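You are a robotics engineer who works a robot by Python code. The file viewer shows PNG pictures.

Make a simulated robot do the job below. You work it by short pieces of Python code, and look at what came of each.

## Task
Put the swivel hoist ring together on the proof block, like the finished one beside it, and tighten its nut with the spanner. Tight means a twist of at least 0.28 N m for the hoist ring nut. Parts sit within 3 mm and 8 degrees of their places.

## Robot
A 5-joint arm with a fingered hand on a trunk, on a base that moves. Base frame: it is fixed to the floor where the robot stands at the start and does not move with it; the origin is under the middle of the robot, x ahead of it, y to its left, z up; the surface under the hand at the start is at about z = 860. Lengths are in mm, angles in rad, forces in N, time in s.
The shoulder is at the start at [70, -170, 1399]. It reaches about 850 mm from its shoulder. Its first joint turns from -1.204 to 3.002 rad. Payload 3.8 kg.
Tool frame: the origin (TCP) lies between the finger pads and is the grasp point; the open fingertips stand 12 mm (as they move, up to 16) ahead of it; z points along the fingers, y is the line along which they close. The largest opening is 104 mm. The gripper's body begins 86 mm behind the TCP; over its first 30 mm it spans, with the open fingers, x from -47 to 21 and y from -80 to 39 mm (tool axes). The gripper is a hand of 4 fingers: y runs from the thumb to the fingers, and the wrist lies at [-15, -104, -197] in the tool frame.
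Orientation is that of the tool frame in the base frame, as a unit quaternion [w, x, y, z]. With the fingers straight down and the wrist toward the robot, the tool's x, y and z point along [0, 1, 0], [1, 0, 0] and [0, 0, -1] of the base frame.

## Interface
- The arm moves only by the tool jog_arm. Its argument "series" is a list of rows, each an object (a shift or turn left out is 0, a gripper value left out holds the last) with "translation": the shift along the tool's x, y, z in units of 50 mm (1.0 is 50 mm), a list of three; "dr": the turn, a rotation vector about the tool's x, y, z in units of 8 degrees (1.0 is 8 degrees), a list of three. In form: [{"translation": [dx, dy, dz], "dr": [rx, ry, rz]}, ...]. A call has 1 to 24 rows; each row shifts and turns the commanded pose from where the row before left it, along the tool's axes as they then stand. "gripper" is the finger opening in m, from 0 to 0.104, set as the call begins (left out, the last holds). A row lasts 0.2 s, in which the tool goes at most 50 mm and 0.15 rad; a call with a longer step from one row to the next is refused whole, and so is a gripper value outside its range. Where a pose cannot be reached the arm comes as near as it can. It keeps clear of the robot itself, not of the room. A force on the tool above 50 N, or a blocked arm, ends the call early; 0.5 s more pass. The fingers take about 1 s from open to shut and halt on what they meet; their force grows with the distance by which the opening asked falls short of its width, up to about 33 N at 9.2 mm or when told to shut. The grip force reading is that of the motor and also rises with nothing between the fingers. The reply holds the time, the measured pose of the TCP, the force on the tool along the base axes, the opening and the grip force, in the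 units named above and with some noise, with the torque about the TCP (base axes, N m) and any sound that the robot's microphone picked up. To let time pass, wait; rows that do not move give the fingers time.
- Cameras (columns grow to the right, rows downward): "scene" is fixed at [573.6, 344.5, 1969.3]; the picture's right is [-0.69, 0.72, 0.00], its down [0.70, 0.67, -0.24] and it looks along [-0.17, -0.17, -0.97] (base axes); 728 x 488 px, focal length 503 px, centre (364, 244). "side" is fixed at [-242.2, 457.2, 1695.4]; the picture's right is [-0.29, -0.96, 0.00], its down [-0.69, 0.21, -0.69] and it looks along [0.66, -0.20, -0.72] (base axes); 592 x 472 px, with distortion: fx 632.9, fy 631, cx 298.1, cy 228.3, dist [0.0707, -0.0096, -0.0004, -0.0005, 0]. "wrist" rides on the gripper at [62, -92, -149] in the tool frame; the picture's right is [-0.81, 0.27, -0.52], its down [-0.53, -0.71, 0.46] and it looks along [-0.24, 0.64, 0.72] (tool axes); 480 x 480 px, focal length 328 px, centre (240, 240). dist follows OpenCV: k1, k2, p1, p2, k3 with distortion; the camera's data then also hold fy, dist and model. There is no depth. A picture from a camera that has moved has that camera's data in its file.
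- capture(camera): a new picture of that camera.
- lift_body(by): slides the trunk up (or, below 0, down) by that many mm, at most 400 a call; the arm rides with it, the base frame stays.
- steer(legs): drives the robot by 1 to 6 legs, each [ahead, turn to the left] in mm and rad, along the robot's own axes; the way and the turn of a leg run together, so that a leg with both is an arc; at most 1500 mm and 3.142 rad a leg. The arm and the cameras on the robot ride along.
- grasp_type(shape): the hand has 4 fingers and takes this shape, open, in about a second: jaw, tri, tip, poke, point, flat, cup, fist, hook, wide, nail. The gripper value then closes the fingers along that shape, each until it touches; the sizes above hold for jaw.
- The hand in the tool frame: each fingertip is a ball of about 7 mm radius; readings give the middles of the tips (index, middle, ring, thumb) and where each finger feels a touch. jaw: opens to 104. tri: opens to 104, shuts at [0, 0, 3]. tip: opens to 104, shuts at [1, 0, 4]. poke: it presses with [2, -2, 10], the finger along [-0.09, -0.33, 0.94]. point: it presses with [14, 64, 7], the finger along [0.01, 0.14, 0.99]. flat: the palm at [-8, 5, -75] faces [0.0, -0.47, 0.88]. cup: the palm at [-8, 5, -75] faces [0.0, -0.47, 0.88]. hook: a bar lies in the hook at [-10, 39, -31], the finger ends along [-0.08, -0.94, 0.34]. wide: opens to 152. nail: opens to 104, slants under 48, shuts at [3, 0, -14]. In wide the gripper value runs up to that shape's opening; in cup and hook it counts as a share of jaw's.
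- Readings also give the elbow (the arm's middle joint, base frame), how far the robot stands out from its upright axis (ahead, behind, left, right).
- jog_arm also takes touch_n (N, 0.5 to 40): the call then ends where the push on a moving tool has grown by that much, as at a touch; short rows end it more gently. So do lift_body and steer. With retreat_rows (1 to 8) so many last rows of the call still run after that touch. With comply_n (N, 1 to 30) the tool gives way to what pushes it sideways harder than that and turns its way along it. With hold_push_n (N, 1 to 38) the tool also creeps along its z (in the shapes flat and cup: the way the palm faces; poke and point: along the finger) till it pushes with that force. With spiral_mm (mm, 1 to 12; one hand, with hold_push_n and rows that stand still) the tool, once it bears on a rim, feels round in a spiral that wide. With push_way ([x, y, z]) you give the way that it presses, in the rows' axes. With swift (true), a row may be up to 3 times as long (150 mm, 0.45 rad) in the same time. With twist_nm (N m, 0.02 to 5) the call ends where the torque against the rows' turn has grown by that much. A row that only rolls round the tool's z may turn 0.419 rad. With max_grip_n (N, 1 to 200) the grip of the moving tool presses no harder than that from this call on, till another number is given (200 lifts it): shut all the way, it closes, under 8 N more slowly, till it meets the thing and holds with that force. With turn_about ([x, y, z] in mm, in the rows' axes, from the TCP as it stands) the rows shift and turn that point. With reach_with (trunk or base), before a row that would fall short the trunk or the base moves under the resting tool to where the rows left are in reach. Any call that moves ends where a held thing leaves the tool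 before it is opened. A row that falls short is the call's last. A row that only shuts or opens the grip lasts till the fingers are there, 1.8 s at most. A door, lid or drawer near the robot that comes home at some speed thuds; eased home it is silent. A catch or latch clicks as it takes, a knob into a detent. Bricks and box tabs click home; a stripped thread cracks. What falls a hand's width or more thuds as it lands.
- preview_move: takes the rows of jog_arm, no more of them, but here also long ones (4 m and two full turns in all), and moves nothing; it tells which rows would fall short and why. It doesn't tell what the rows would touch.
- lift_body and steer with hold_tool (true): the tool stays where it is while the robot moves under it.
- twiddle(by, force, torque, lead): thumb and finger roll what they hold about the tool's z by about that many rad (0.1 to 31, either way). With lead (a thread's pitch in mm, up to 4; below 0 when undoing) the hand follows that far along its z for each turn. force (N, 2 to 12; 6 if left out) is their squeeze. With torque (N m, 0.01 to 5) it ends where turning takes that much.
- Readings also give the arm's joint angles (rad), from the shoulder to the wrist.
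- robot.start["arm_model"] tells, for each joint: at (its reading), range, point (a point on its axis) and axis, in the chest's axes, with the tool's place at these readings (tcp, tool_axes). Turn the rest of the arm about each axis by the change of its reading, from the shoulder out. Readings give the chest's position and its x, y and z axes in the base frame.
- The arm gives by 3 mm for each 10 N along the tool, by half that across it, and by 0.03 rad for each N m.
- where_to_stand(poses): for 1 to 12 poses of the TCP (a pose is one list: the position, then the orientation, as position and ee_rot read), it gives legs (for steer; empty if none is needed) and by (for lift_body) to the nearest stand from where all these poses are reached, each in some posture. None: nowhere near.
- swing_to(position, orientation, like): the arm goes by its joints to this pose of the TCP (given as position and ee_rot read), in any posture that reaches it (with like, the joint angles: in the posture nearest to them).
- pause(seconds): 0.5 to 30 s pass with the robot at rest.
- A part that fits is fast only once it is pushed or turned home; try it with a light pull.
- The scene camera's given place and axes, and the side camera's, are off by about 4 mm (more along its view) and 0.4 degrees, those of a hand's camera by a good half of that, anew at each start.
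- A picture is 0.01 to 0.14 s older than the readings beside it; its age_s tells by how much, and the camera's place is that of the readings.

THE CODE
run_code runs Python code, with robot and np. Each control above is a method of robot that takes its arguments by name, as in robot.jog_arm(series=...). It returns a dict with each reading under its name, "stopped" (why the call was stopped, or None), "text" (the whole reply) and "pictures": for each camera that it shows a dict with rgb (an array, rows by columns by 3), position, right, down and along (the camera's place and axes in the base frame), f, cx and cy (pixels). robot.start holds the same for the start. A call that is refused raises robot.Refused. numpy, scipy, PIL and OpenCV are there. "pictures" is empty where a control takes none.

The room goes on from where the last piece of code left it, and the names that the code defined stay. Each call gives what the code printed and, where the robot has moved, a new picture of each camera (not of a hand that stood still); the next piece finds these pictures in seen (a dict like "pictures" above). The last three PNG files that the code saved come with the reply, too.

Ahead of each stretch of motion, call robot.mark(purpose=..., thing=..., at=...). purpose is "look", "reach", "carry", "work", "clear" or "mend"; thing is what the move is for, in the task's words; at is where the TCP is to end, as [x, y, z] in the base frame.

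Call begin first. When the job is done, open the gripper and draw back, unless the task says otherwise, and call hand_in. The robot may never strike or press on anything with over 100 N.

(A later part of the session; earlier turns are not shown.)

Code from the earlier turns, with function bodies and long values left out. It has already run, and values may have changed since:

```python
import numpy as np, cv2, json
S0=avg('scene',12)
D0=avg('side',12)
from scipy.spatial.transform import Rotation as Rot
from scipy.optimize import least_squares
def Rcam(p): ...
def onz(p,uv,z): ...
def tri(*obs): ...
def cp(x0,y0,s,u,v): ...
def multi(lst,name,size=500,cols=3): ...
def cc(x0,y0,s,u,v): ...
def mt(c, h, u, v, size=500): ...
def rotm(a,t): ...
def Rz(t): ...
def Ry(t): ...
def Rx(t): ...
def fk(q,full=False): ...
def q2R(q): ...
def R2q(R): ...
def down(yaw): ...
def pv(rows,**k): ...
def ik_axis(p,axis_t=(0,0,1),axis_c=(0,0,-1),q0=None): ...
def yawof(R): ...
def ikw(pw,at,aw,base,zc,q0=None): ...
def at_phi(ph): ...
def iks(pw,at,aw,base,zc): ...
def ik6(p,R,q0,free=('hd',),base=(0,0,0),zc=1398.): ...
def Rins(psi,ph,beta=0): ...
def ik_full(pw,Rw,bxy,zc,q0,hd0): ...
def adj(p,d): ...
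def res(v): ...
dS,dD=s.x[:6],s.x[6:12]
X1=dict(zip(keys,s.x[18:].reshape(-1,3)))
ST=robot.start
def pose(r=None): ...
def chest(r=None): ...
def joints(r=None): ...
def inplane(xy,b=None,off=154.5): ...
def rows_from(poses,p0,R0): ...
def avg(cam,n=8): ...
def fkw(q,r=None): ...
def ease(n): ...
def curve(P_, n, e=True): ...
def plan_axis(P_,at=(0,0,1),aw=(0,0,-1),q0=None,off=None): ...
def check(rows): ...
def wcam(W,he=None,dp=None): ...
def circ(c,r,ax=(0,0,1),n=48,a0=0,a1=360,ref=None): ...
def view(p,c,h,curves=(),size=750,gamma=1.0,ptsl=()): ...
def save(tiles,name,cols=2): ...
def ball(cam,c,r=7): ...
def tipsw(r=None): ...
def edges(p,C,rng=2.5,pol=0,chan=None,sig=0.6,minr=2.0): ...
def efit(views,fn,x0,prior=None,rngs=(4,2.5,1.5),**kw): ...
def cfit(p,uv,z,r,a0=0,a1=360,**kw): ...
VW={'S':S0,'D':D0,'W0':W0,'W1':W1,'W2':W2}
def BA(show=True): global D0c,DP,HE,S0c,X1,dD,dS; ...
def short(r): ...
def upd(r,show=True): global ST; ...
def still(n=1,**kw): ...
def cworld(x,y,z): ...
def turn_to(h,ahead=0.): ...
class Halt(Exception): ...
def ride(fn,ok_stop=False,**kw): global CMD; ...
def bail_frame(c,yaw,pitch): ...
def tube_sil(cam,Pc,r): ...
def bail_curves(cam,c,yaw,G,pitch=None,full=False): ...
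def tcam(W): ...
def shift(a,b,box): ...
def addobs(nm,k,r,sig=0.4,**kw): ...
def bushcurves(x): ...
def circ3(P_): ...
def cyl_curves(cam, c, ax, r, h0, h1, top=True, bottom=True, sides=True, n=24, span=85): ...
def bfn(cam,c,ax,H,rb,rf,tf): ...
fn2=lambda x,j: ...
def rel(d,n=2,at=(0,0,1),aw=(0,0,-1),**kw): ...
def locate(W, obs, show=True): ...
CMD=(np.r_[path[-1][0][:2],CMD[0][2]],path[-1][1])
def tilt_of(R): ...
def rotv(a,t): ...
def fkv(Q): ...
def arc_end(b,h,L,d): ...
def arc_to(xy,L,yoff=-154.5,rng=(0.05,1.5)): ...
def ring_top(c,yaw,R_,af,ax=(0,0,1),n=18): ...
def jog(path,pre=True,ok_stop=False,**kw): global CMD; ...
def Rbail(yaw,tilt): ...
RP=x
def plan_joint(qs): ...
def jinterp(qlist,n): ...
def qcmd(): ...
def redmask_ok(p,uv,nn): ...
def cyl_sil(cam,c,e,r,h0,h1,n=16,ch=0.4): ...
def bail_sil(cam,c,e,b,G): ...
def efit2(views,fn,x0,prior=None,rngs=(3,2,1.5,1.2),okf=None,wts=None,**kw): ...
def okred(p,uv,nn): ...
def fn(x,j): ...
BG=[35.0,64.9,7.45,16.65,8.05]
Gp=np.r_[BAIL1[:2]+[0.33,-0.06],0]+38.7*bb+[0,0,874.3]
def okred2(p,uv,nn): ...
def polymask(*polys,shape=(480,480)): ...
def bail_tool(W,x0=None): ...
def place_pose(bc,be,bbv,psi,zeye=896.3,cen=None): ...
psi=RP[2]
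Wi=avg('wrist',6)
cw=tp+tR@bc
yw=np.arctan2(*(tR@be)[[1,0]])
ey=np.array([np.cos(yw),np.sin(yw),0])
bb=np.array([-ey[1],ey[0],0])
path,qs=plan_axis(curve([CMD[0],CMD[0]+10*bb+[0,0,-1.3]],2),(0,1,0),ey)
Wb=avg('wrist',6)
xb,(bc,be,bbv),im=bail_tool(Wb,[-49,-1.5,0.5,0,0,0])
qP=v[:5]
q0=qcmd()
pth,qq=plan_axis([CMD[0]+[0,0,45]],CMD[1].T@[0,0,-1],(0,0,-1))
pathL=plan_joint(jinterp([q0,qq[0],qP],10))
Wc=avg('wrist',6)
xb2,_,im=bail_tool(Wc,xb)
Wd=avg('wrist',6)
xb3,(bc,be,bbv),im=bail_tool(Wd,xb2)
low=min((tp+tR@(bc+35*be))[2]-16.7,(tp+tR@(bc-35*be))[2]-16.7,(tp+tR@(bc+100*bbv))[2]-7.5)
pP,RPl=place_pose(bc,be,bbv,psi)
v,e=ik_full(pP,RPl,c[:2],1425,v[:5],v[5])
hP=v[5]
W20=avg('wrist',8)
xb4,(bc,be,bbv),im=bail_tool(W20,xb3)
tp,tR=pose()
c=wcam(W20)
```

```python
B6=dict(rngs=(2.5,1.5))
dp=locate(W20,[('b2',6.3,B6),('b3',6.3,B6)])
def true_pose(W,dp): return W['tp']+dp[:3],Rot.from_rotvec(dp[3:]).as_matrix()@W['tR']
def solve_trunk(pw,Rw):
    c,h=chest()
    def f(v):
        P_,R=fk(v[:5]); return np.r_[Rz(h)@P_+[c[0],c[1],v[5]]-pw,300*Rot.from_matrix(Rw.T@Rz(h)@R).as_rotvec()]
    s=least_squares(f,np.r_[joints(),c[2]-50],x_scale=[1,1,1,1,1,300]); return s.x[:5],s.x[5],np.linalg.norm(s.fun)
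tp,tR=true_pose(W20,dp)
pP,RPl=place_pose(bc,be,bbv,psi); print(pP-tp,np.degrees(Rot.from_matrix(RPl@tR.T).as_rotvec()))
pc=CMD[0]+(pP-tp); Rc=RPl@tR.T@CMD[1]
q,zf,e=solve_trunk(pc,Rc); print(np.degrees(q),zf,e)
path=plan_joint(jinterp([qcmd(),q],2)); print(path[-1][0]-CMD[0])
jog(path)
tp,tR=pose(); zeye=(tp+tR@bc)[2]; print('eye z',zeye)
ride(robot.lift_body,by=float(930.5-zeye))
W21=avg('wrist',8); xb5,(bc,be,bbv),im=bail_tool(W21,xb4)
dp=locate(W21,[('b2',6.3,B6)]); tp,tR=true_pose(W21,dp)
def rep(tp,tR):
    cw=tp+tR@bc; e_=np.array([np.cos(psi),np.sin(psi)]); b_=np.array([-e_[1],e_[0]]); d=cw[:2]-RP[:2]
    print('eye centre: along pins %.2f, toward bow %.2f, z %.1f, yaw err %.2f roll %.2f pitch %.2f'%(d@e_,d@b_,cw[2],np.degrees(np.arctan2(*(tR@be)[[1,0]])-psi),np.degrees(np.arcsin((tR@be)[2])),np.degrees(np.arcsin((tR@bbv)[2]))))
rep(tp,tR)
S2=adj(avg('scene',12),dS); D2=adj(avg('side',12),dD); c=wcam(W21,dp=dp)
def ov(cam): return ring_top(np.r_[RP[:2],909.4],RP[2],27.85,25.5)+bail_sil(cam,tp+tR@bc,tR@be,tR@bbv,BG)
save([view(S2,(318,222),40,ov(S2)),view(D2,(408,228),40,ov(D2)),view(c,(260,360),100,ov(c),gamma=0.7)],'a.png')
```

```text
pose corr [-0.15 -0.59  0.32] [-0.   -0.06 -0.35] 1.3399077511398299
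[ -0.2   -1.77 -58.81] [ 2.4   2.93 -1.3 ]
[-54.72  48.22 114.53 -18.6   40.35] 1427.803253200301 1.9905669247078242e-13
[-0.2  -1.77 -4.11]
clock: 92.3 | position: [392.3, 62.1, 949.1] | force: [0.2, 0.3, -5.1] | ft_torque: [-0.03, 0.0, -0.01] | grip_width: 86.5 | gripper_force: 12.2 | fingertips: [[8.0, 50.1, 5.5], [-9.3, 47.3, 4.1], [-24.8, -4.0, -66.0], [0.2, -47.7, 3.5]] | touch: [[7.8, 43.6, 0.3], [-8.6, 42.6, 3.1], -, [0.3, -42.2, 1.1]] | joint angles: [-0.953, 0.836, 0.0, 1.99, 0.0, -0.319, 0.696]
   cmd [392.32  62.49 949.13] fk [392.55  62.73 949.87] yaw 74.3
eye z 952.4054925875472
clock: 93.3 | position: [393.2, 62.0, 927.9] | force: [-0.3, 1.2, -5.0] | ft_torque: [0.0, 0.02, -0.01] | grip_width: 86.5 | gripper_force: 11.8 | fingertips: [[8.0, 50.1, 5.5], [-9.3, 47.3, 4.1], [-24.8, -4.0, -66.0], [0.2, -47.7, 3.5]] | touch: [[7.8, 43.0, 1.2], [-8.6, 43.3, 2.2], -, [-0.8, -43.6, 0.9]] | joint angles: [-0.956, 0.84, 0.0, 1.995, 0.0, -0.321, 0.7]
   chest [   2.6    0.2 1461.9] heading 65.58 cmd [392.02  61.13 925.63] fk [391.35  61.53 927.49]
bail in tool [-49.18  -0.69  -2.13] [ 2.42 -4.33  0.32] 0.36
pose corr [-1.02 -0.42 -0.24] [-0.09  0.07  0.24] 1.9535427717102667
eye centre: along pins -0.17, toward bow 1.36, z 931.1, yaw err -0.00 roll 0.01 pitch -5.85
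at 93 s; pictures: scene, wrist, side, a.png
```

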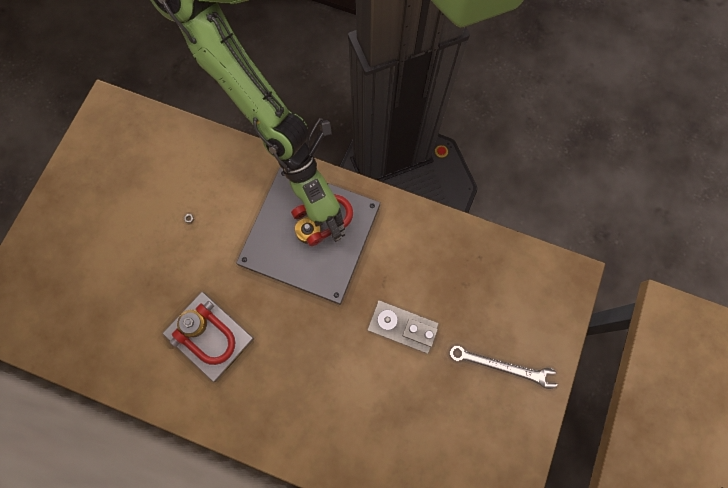

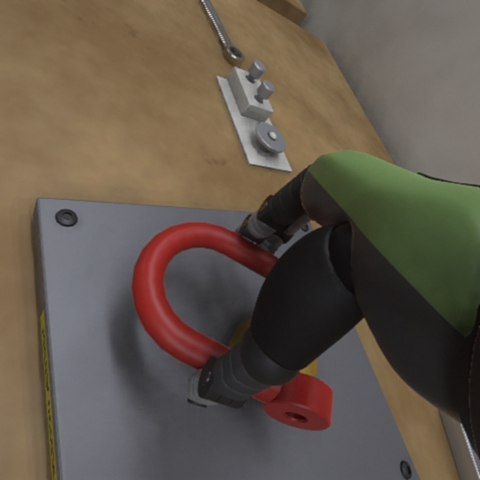

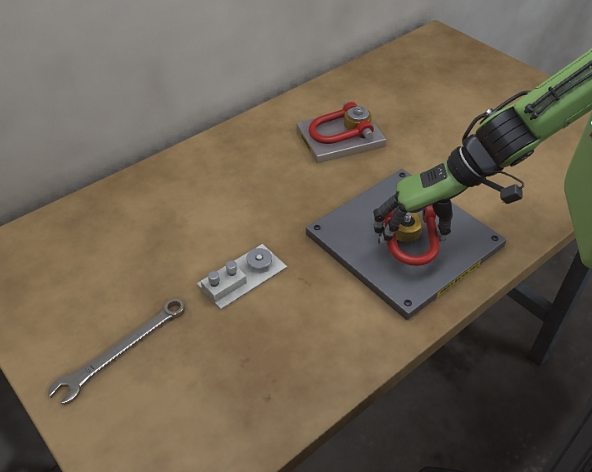

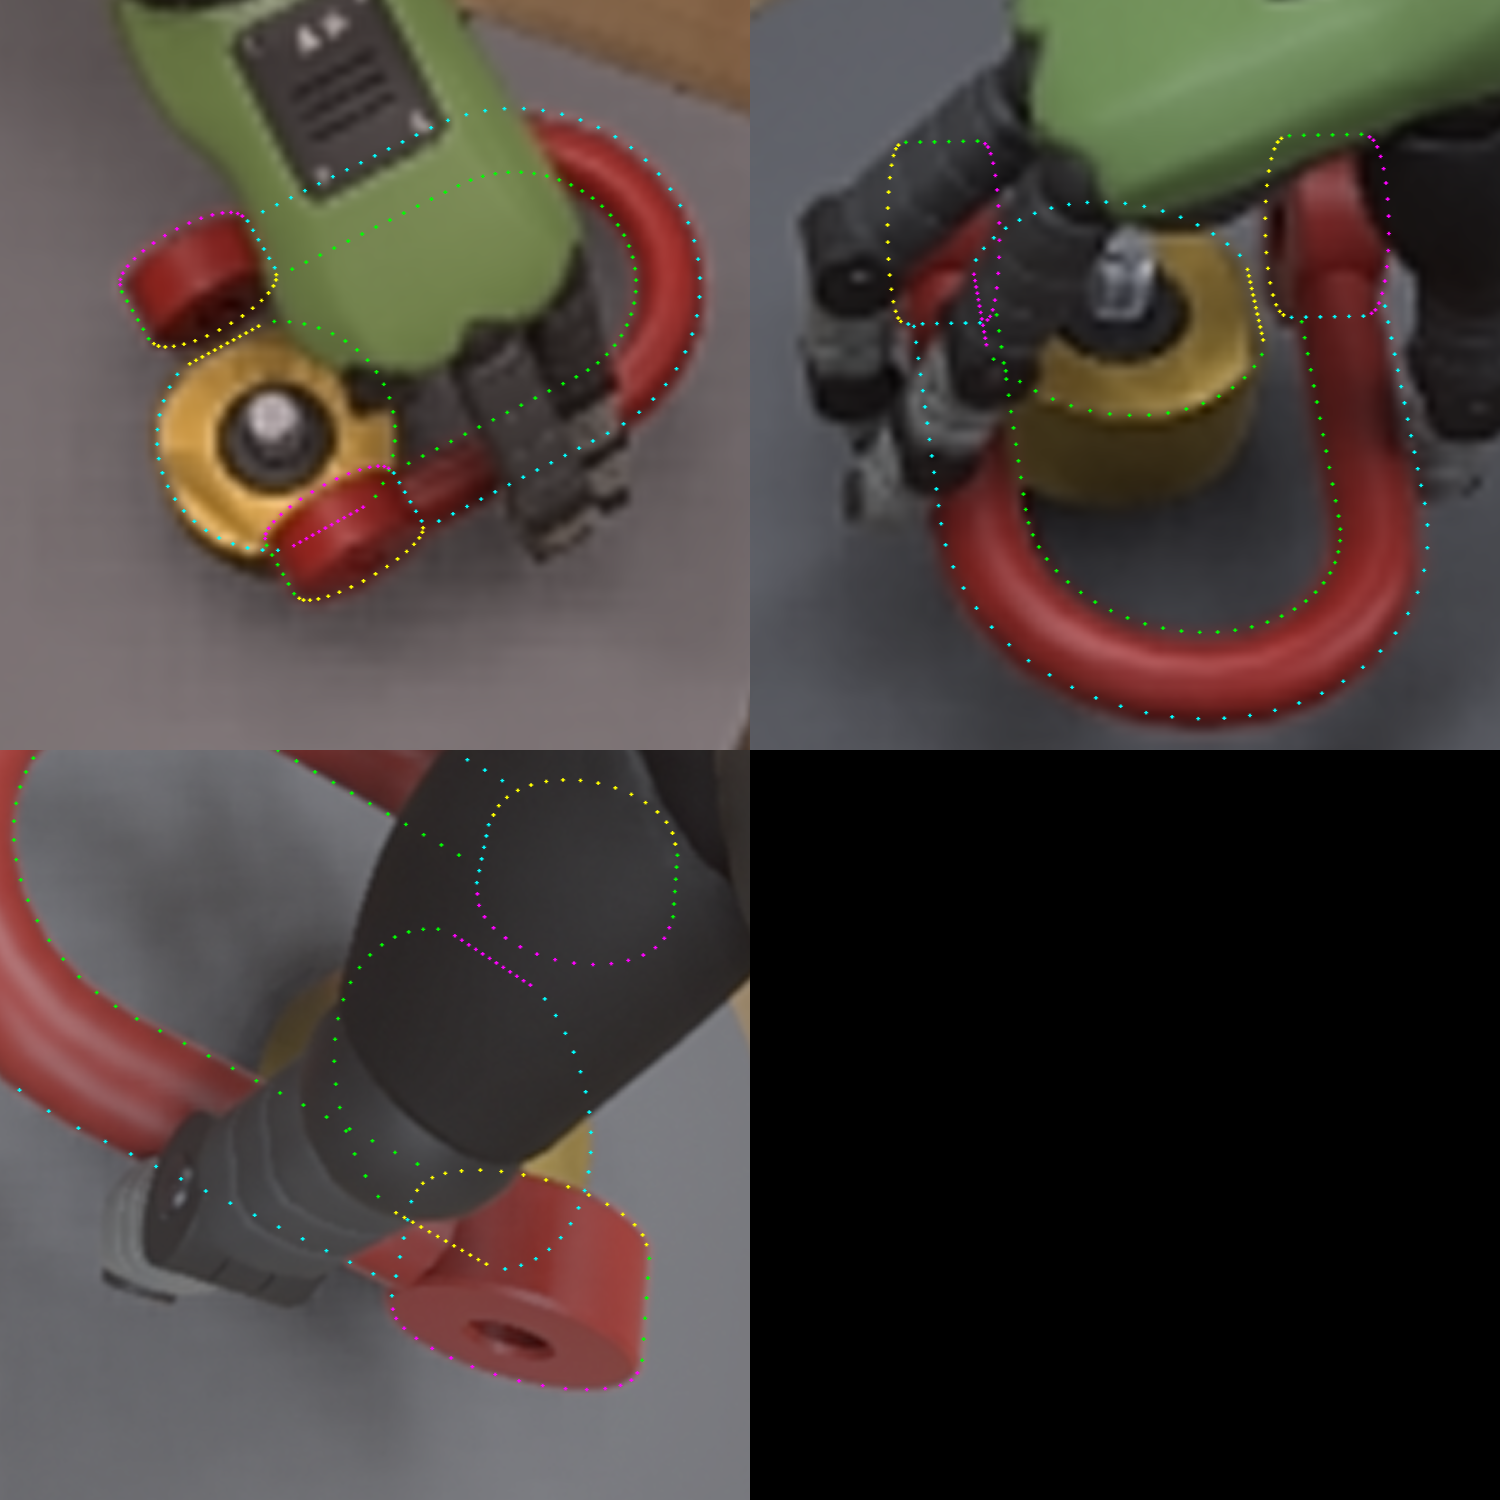

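```python
ride(robot.lift_body,by=-31.0,touch_n=3)
def measure_bail():
    global bc,be,bbv,xb5,tp,tR,S2,D2,W21
    W21=avg('wrist',8); xb5,(bc,be,bbv),im=bail_tool(W21,xb5)
    dp=locate(W21,[('b2',6.3,B6),('b3',6.3,B6)][:1]); tp,tR=true_pose(W21,dp); rep(*pose()); rep(tp,tR)
    S2=adj(avg('scene',16),dS); D2=adj(avg('side',12),dD); c=wcam(W21,dp=dp)
    save([view(S2,(315,225),32,ov(S2)),view(D2,(408,235),40,ov(D2)),view(c,(280,370),80,ov(c),gamma=0.7),view(S2,(315,225),32)],'a.png')
measure_bail()
```

```text
clock: 95.8 | position: [393.2, 61.9, 896.8] | force: [-0.6, 0.1, -4.4] | ft_torque: [0.02, 0.05, 0.03] | grip_width: 86.3 | gripper_force: 11.9 | fingertips: [[8.0, 50.1, 5.5], [-9.3, 47.3, 4.1], [-24.8, -4.0, -66.0], [0.2, -47.7, 3.5]] | touch: [[8.2, 42.5, 0.1], [-9.1, 43.2, 3.4], -, [-0.6, -43.5, 1.9]] | joint angles: [-0.958, 0.846, 0.0, 1.997, 0.0, -0.321, 0.707]
   chest [   4.1    0.5 1430.8] heading 65.58 cmd [393.52  61.43 894.53] fk [393.04  61.93 897.24]
bail in tool [-49.24  -0.44  -1.9 ] [ 2.8  -3.96 -0.14] 0.41
pose corr [-0.59 -0.96 -0.72] [-0.14 -0.16  0.33] 2.723918753655379
eye centre: along pins 0.68, toward bow 0.40, z 899.9, yaw err 0.42 roll -0.53 pitch -5.39
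eye centre: along pins -0.39, toward bow 0.70, z 899.2, yaw err 0.44 roll -0.53 pitch -5.40
at 96 s; pictures: scene, wrist, side, a.png
```

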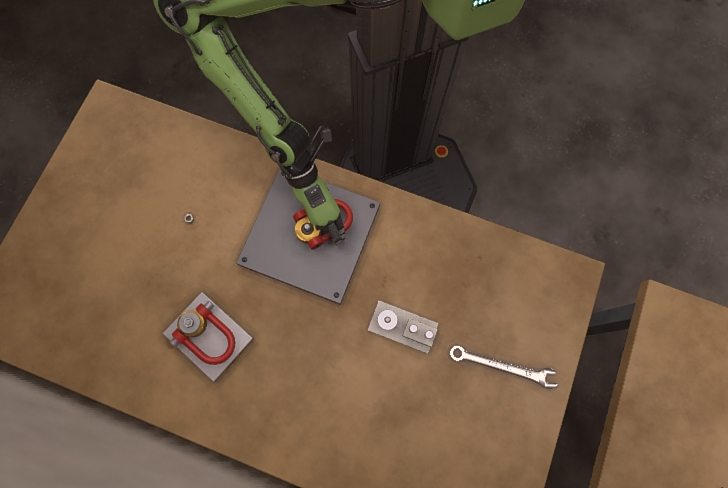

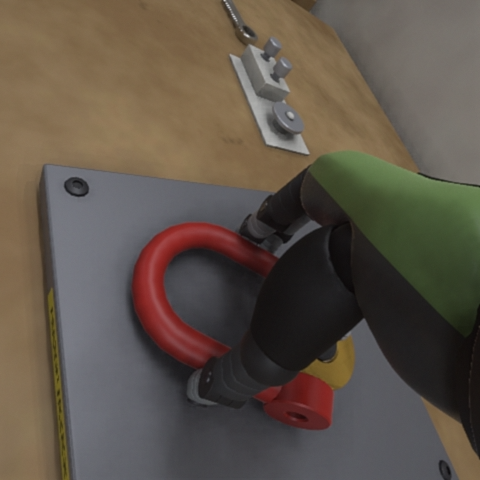

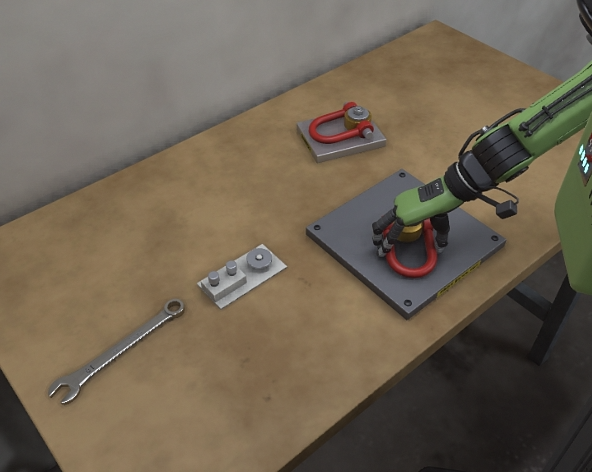

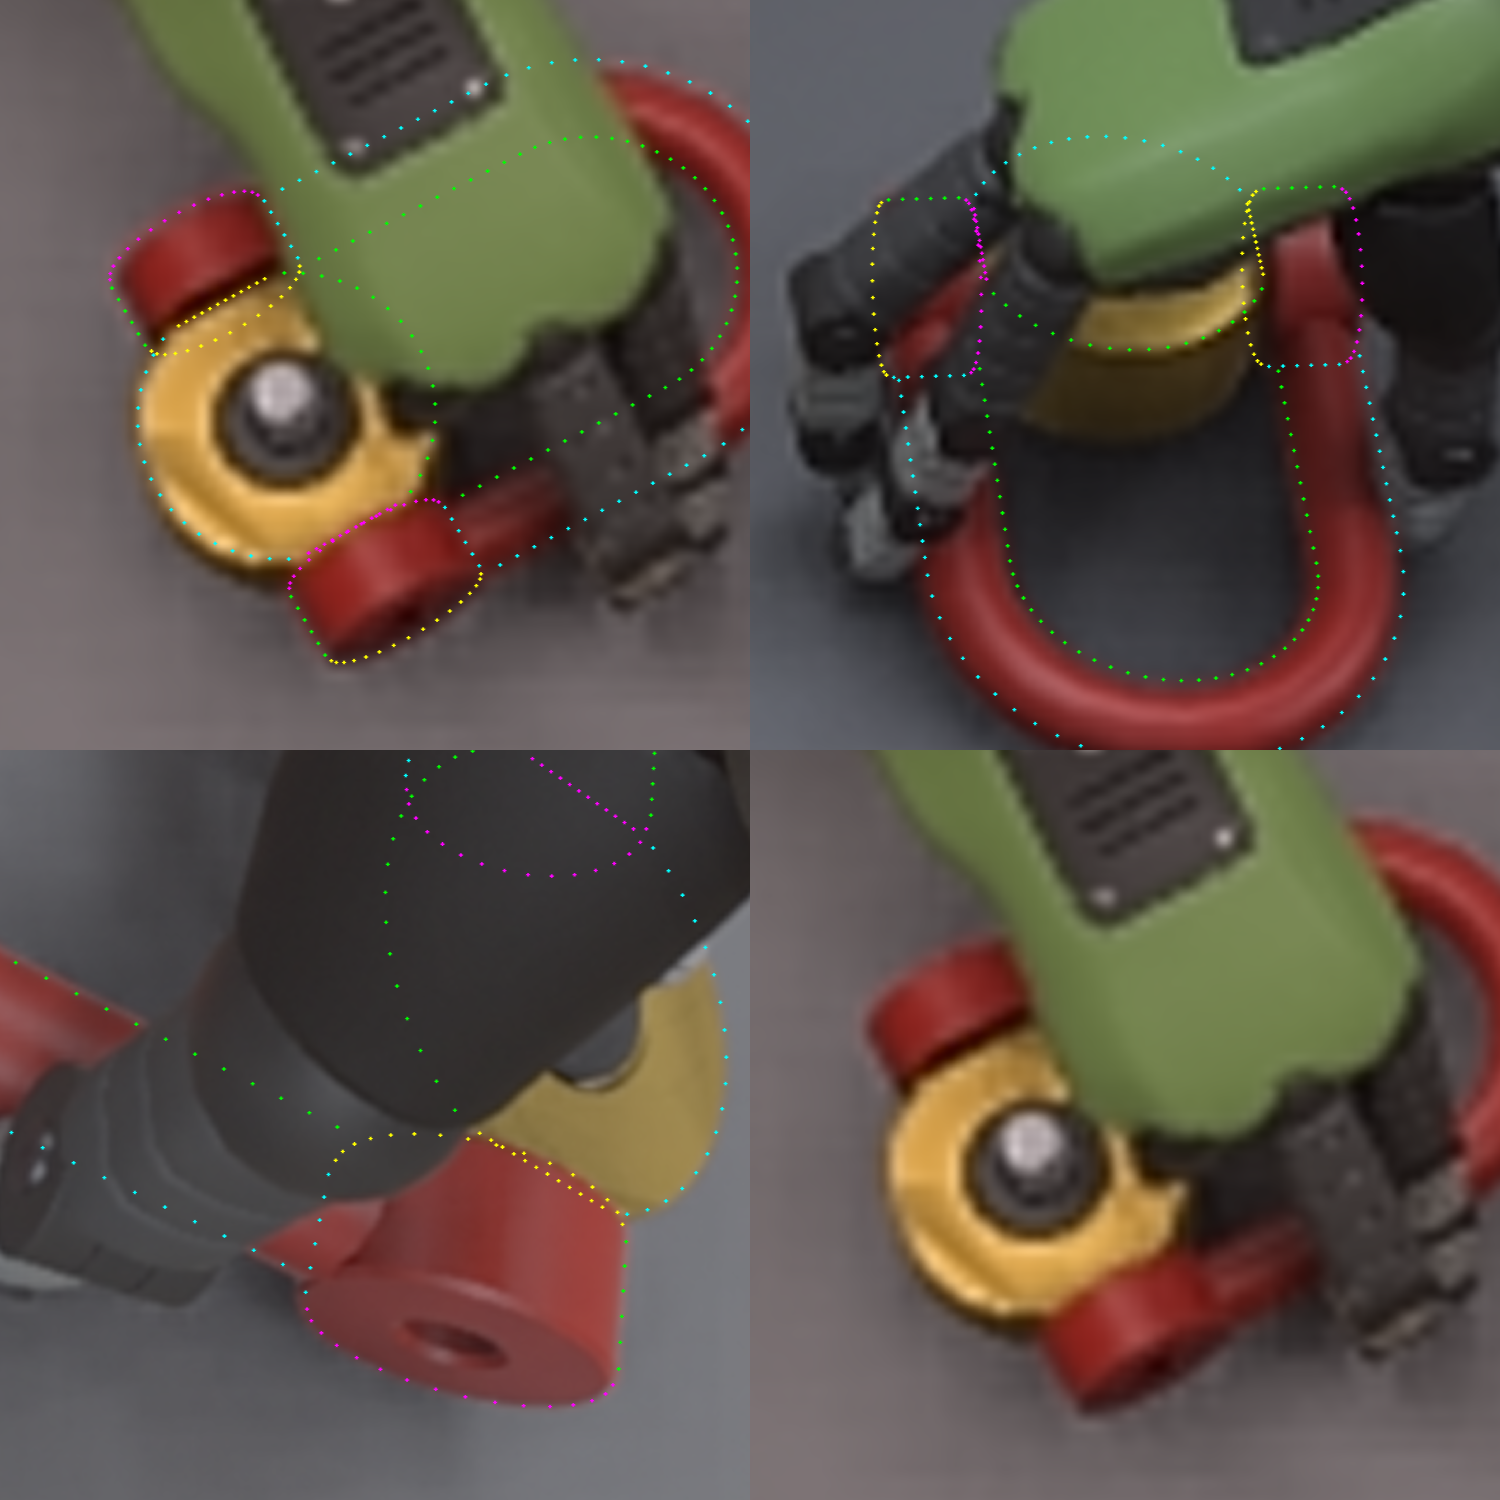

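```python
ride(robot.lift_body,by=-4.0)
measure_bail()
```

```text
clock: 96.4 | position: [392.6, 61.4, 894.1] | force: [0.9, -0.8, 2.3] | ft_torque: [-0.14, 0.07, -0.03] | grip_width: 86.3 | gripper_force: 11.8 | fingertips: [[8.0, 50.1, 5.5], [-9.3, 47.3, 4.1], [-24.8, -4.0, -66.0], [0.2, -47.7, 3.5]] | touch: [[7.5, 42.0, 0.1], [-9.5, 42.6, 2.5], -, [-0.3, -43.5, -0.1]] | joint angles: [-0.956, 0.841, 0.0, 1.997, 0.0, -0.323, 0.703]
   chest [   3.5    0.4 1428.1] heading 65.57 cmd [392.92  61.29 891.83] fk [392.1   62.13 894.16]
bail in tool [-49.67  -0.64  -1.17] [ 3.2  -2.12 -0.23] 0.4
pose corr [-0.21 -0.44 -0.34] [-0.06 -0.08  0.14] 0.5354875948140946
eye centre: along pins -0.25, toward bow 0.39, z 896.5, yaw err 0.41 roll -0.82 pitch -3.53
eye centre: along pins -0.72, toward bow 0.47, z 896.1, yaw err 0.42 roll -0.82 pitch -3.54
at 96 s; pictures: scene, wrist, side, a.png
```

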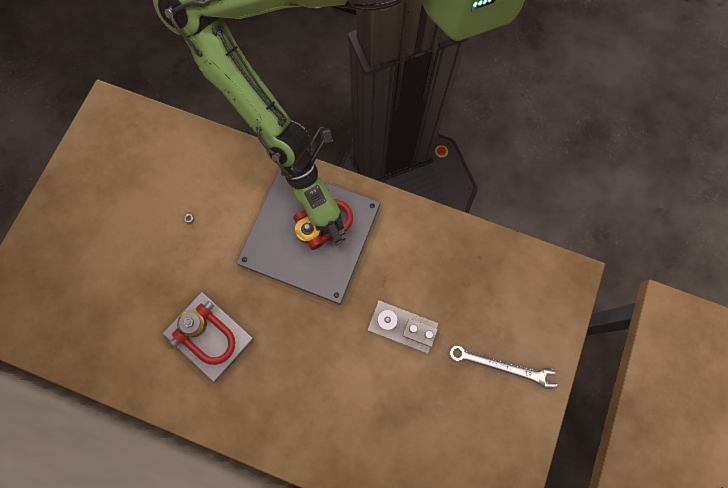

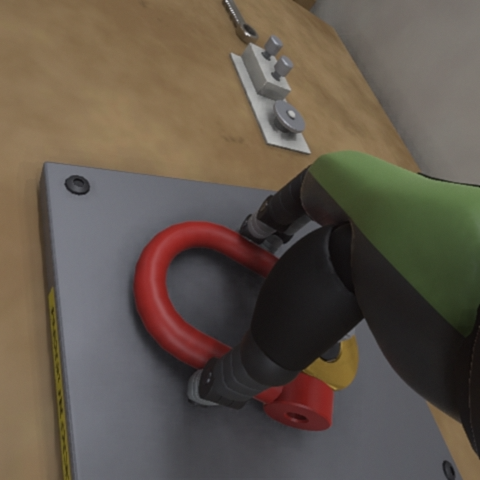

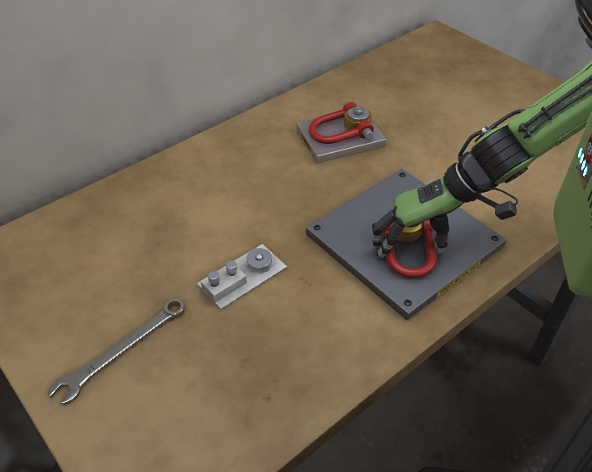

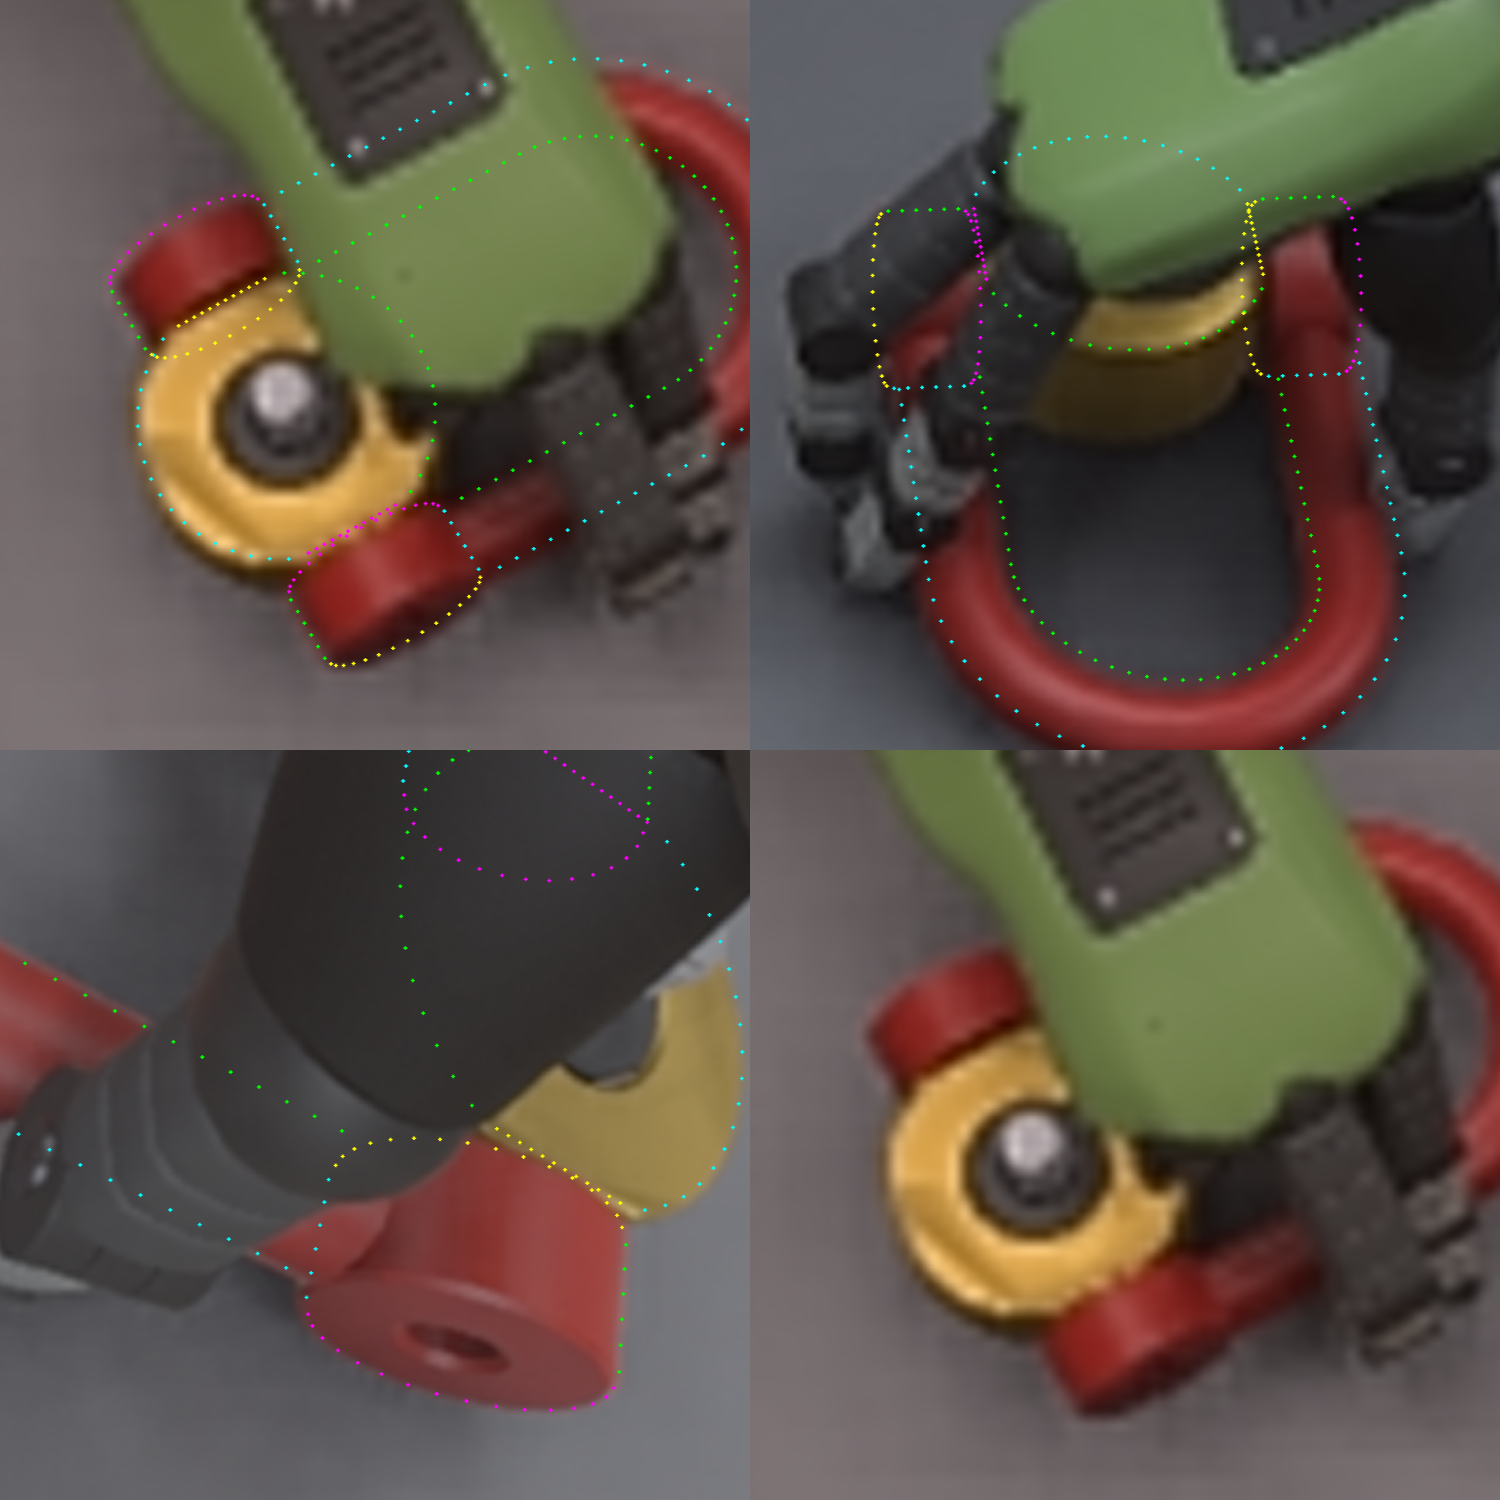

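```python
VW['W20']=W20; VW['W21']=W21
for nm in ('W20','W21'):
    addobs(nm,'b2',6.3,**B6); addobs(nm,'washer',21,rngs=(2.5,1.5),sig=0.5); 
addobs('W20','b3',6.3,**B6)
BA()
S0c=adj(S0,dS);D0c=adj(D0,dD); c20=wcam(W20,dp=DP['W20']); c21=wcam(W21,dp=DP['W21']); vs=[S0c,D0c,c20,c21]; up=np.array([0,0,1.])
def fn(x,j):
    out=[]
    for k in(0,1):
        c=np.array([x[2*k],x[2*k+1],x[4]]); s=cyl_sil(vs[j],c,up,x[5],-x[6],0); out+=s if j else [circ(c,x[5]-.3,n=24)]
    return out
x,e,E=efit2(vs,fn,[*X1['pinA'][:2],*X1['pinB'][:2],904.3,8,14],rngs=(1.5,1,1)); print(x,e); PINS=x
save([view(c21,(268,70),42,fn(x,3),gamma=0.8),view(c20,(250,100),36,fn(x,2),gamma=0.8),view(c21,(268,70),42,gamma=0.8),view(c21,(285,120),36,[circ(X1['washer'],21)],gamma=0.8)],'a.png')
print(X1['washer'],X1['studtop'],X1['b2'])
c,h=chest()
for zc in(1428,1483):
  for hd in(50,60,70,80,85,90,95,100):
    q,e,R,pp=ikw([*x[:2],898.5],at_phi(-46),(0,0,-1),(*c[:2],np.radians(hd)),zc,np.radians([-20,25,100,-25,-25]))
    if e<0.3: print(zc,hd,np.degrees(q).round(),'yaw',np.degrees(yawof(R)).round(),pp[2].round())
```

```text
W20 b2 [ 56.86 225.67] [296.56 107.03   6.23] [296.34 106.66 879.26] 0.14
W20 washer [263.18 147.21] [460.81 309.44  22.39] [460.49 309.83 879.25] 0.42
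W21 b2 [ 77.69 185.14] [296.55 107.44   6.35] [296.34 106.66 879.26] 0.29
W21 washer [290.07 115.24] [461.23 310.2   22.4 ] [460.49 309.83 879.25] 0.46
W20 b3 [286.48 237.37] [498.53 192.63   7.15] [499.07 192.24 879.29] 0.78
cost 13.777414080119758 121
[[-0.33  0.78  1.78 -0.01  0.14 -0.03]
 [-0.34 -0.46  0.75  0.04 -0.13 -0.14]
 [-0.52 -1.89  0.86  0.22 -0.21 -0.2 ]]
{'W0': [0.3, 0.0, 0.1], 'W1': [-0.2, -0.1, -0.1], 'W11': [-0.5, 0.1, -0.3], 'W13': [-0.2, -0.2, -0.0], 'W14': [0.1, -0.3, -0.1], 'W17': [0.0, 0.5, -0.0], 'W2': [-0.0, -0.2, -0.1], 'W20': [-0.0, -0.1, 0.2], 'W21': [-0.1, -0.1, -0.2], 'W3': [0.2, 0.6, 0.4], 'W5': [0.2, -0.2, -0.1], 'W6': [0.2, -0.0, 0.1]}
[438.93 361.98 425.14 394.31 903.44   8.76  12.62] 0.40097767328059963
[460.48 309.76 879.4 ] [440.1   48.24 927.45] [296.27 106.78 879.6 ]
1428 50 [  1. -10.  84. -30. -72.] yaw 101.0 [ 157.   13. 1095.]
1428 60 [ -3.   0.  91. -31. -59.] yaw 103.0 [ 194.  -14. 1088.]
1428 70 [ -9.  13.  95. -30. -45.] yaw 107.0 [ 248.  -40. 1096.]
1428 80 [-19.  27.  98. -24. -29.] yaw 115.0 [ 320.  -56. 1132.]
1428 85 [-26.  35.  97. -17. -22.] yaw 122.0 [ 364.  -55. 1164.]
1428 90 [-33.  44.  94.  -5. -16.] yaw 133.0 [ 409.  -39. 1208.]
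1428 95 [-40.  52.  87.  13. -14.] yaw 148.0 [ 442.   -5. 1249.]
1428 100 [-45.  56.  79.  29. -15.] yaw 161.0 [ 455.   35. 1272.]
1483 50 [  4.  -9.  70. -18. -71.] yaw 100.0 [ 173.   21. 1151.]
1483 60 [ -1.   0.  77. -20. -59.] yaw 103.0 [ 201.   -2. 1143.]
1483 70 [ -7.  11.  82. -19. -47.] yaw 108.0 [ 242.  -23. 1148.]
1483 80 [-15.  22.  84. -14. -34.] yaw 115.0 [ 298.  -36. 1171.]
1483 85 [-20.  28.  84. -10. -28.] yaw 120.0 [ 330.  -35. 1191.]
1483 90 [-26.  34.  83.  -2. -23.] yaw 127.0 [ 362.  -27. 1216.]
1483 95 [-32.  39.  79.   8. -19.] yaw 137.0 [ 390.   -8. 1243.]
1483 100 [-36.  43.  73.  20. -18.] yaw 146.0 [ 409.   19. 1266.]
at 96 s; pictures: a.png
```

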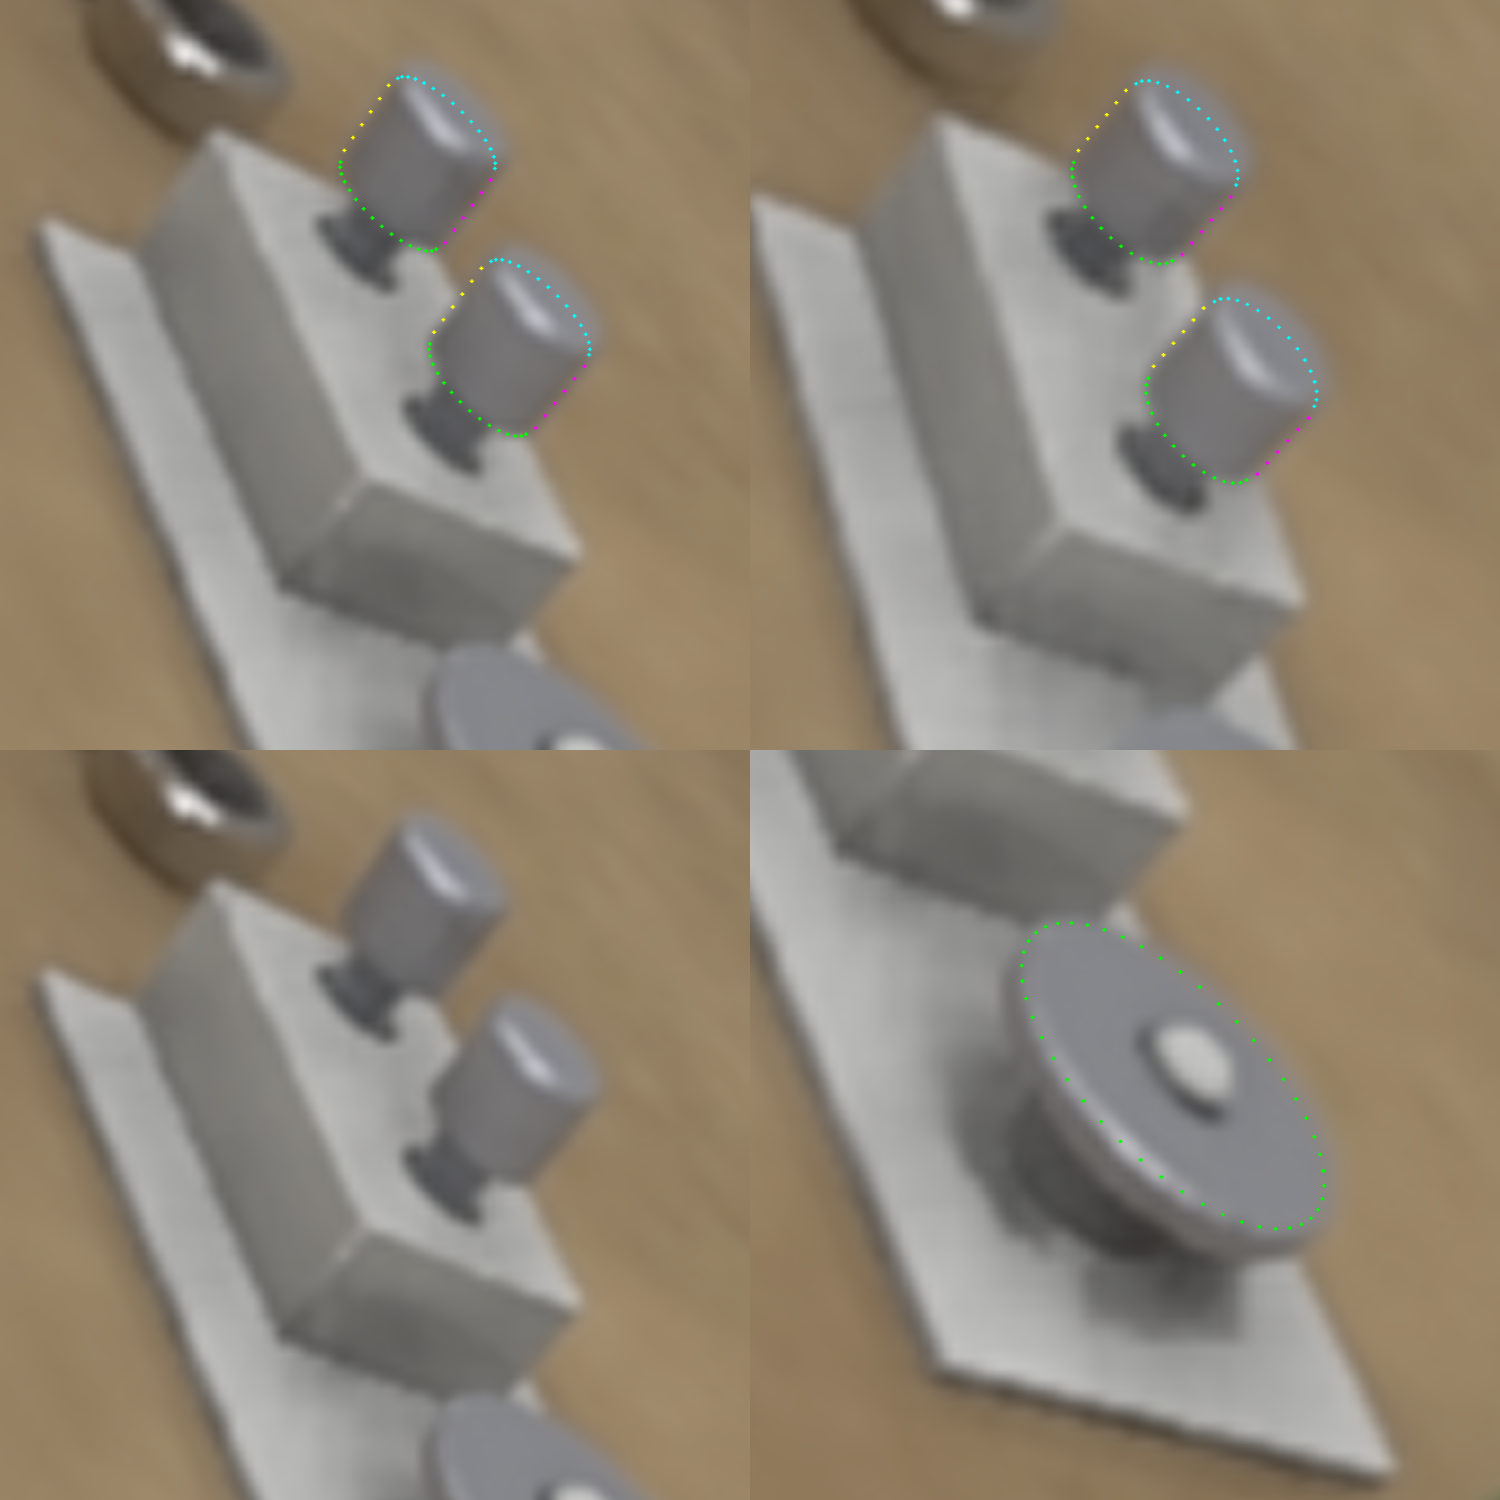

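```python
robot.mark(purpose='clear',thing='bail of the hoist ring',at=[392.6,61.4,949])
still(1,gripper=0.102)
ride(robot.lift_body,by=55.)
W22=avg('wrist',8)
PINA=np.array([439.0,362.0]); PINB=np.array([425.1,394.3]); PHI=46
robot.mark(purpose='reach',thing='first pin of the hoist ring',at=[*PINA.tolist(),900])
upd(robot.grasp_type(shape='tip'))
turn_to(np.radians(93.5))
S3=adj(avg('scene',24),dS); D3=adj(avg('side',24),dD)
def asm(cam,bx,rx):
    c,e,b=bail_frame([bx[0],bx[1],896.3],bx[2],np.arcsin(.092))
    return ring_top(np.r_[rx[:2],909.2],rx[2],27.85,25.5)[:2],bail_sil(cam,c,e,b,BG)
c,h=chest()
q1,e,R,pp=ikw([*PINA,935],at_phi(-PHI),(0,0,-1),(*c[:2],h),c[2],np.radians([-30,40,80,5,-20])); print(np.degrees(q1),e,np.degrees(yawof(R)))
qs=jinterp([qcmd(),0.5*(qcmd()+q1),q1],9); path=plan_joint(qs)
print(np.array([np.r_[p,np.degrees(yawof(R)),tilt_of(R)] for p,R in path]).round(0))
save([view(S3,(320,225),40),view(D3,(408,240),42)],'a.png')
```

```text
clock: 98.8 | position: [392.3, 61.4, 894.6] | force: [0.3, 0.5, 0.7] | mean force: [0.09, -0.09, -0.49] | ft_torque: [0.0, 0.0, -0.04] | grip_width: 98.0 | gripper_force: 0.0 | fingertips: [[8.7, 56.8, 3.8], [-9.2, 58.1, 4.1], [-25.1, -7.0, -55.5], [0.2, -59.4, 2.0]] | joint angles: [-0.956, 0.845, 0.0, 1.998, 0.0, -0.323, 0.703]
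clock: 100.1 | position: [392.8, 61.2, 949.6] | force: [0.4, 0.1, 0.8] | ft_torque: [0.0, 0.01, -0.01] | grip_width: 98.0 | gripper_force: 0.0 | fingertips: [[8.7, 56.8, 3.8], [-9.2, 58.1, 4.1], [-25.1, -7.0, -55.5], [0.2, -59.4, 2.0]] | joint angles: [-0.956, 0.845, 0.0, 1.997, 0.0, -0.323, 0.705]
   chest [   1.8   -0.  1482.1] heading 65.58 cmd [391.42  60.69 945.83] fk [391.23  61.97 948.55]
clock: 101.0 | position: [392.7, 61.5, 949.9] | force: [-0.8, -0.3, -0.6] | ft_torque: [0.01, -0.02, 0.01] | grip_width: 98.1 | gripper_force: 0.1 | fingertips: [[1.0, 58.2, 3.1], [-9.7, -2.6, -44.6], [-25.1, -7.0, -55.5], [0.2, -59.4, 2.0]] | joint angles: [-0.956, 0.845, 0.0, 1.997, 0.0, -0.323, 0.705]
clock: 103.0 | position: [320.7, 234.3, 949.5] | force: [0.1, 0.4, 0.4] | ft_torque: [0.02, 0.03, -0.02] | grip_width: 98.8 | gripper_force: 0.0 | fingertips: [[-0.6, 58.0, 2.0], [-9.7, -3.3, -46.5], [-25.1, -7.0, -55.5], [0.2, -59.4, 2.0]] | joint angles: [-0.958, 0.848, 0.0, 1.997, 0.0, -0.323, 0.709]
   chest [   1.7   -0.  1482.1] heading 92.96 cmd [319.99 233.26 945.83] fk [319.41 233.54 948.56]
[-34.82  44.71  87.94   3.63 -15.87] 3.276096054024332e-13 137.95438058489162
[[329. 242. 943. 105.   4.]
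 [341. 255. 939. 109.   9.]
 [356. 271. 935. 114.  14.]
 [373. 289. 932. 119.  20.]
 [390. 307. 930. 124.  26.]
 [406. 324. 930. 129.  32.]
 [420. 340. 932. 133.  38.]
 [431. 353. 933. 136.  43.]
 [439. 362. 935. 138.  46.]]
at 103 s; pictures: scene, wrist, side, a.png
```

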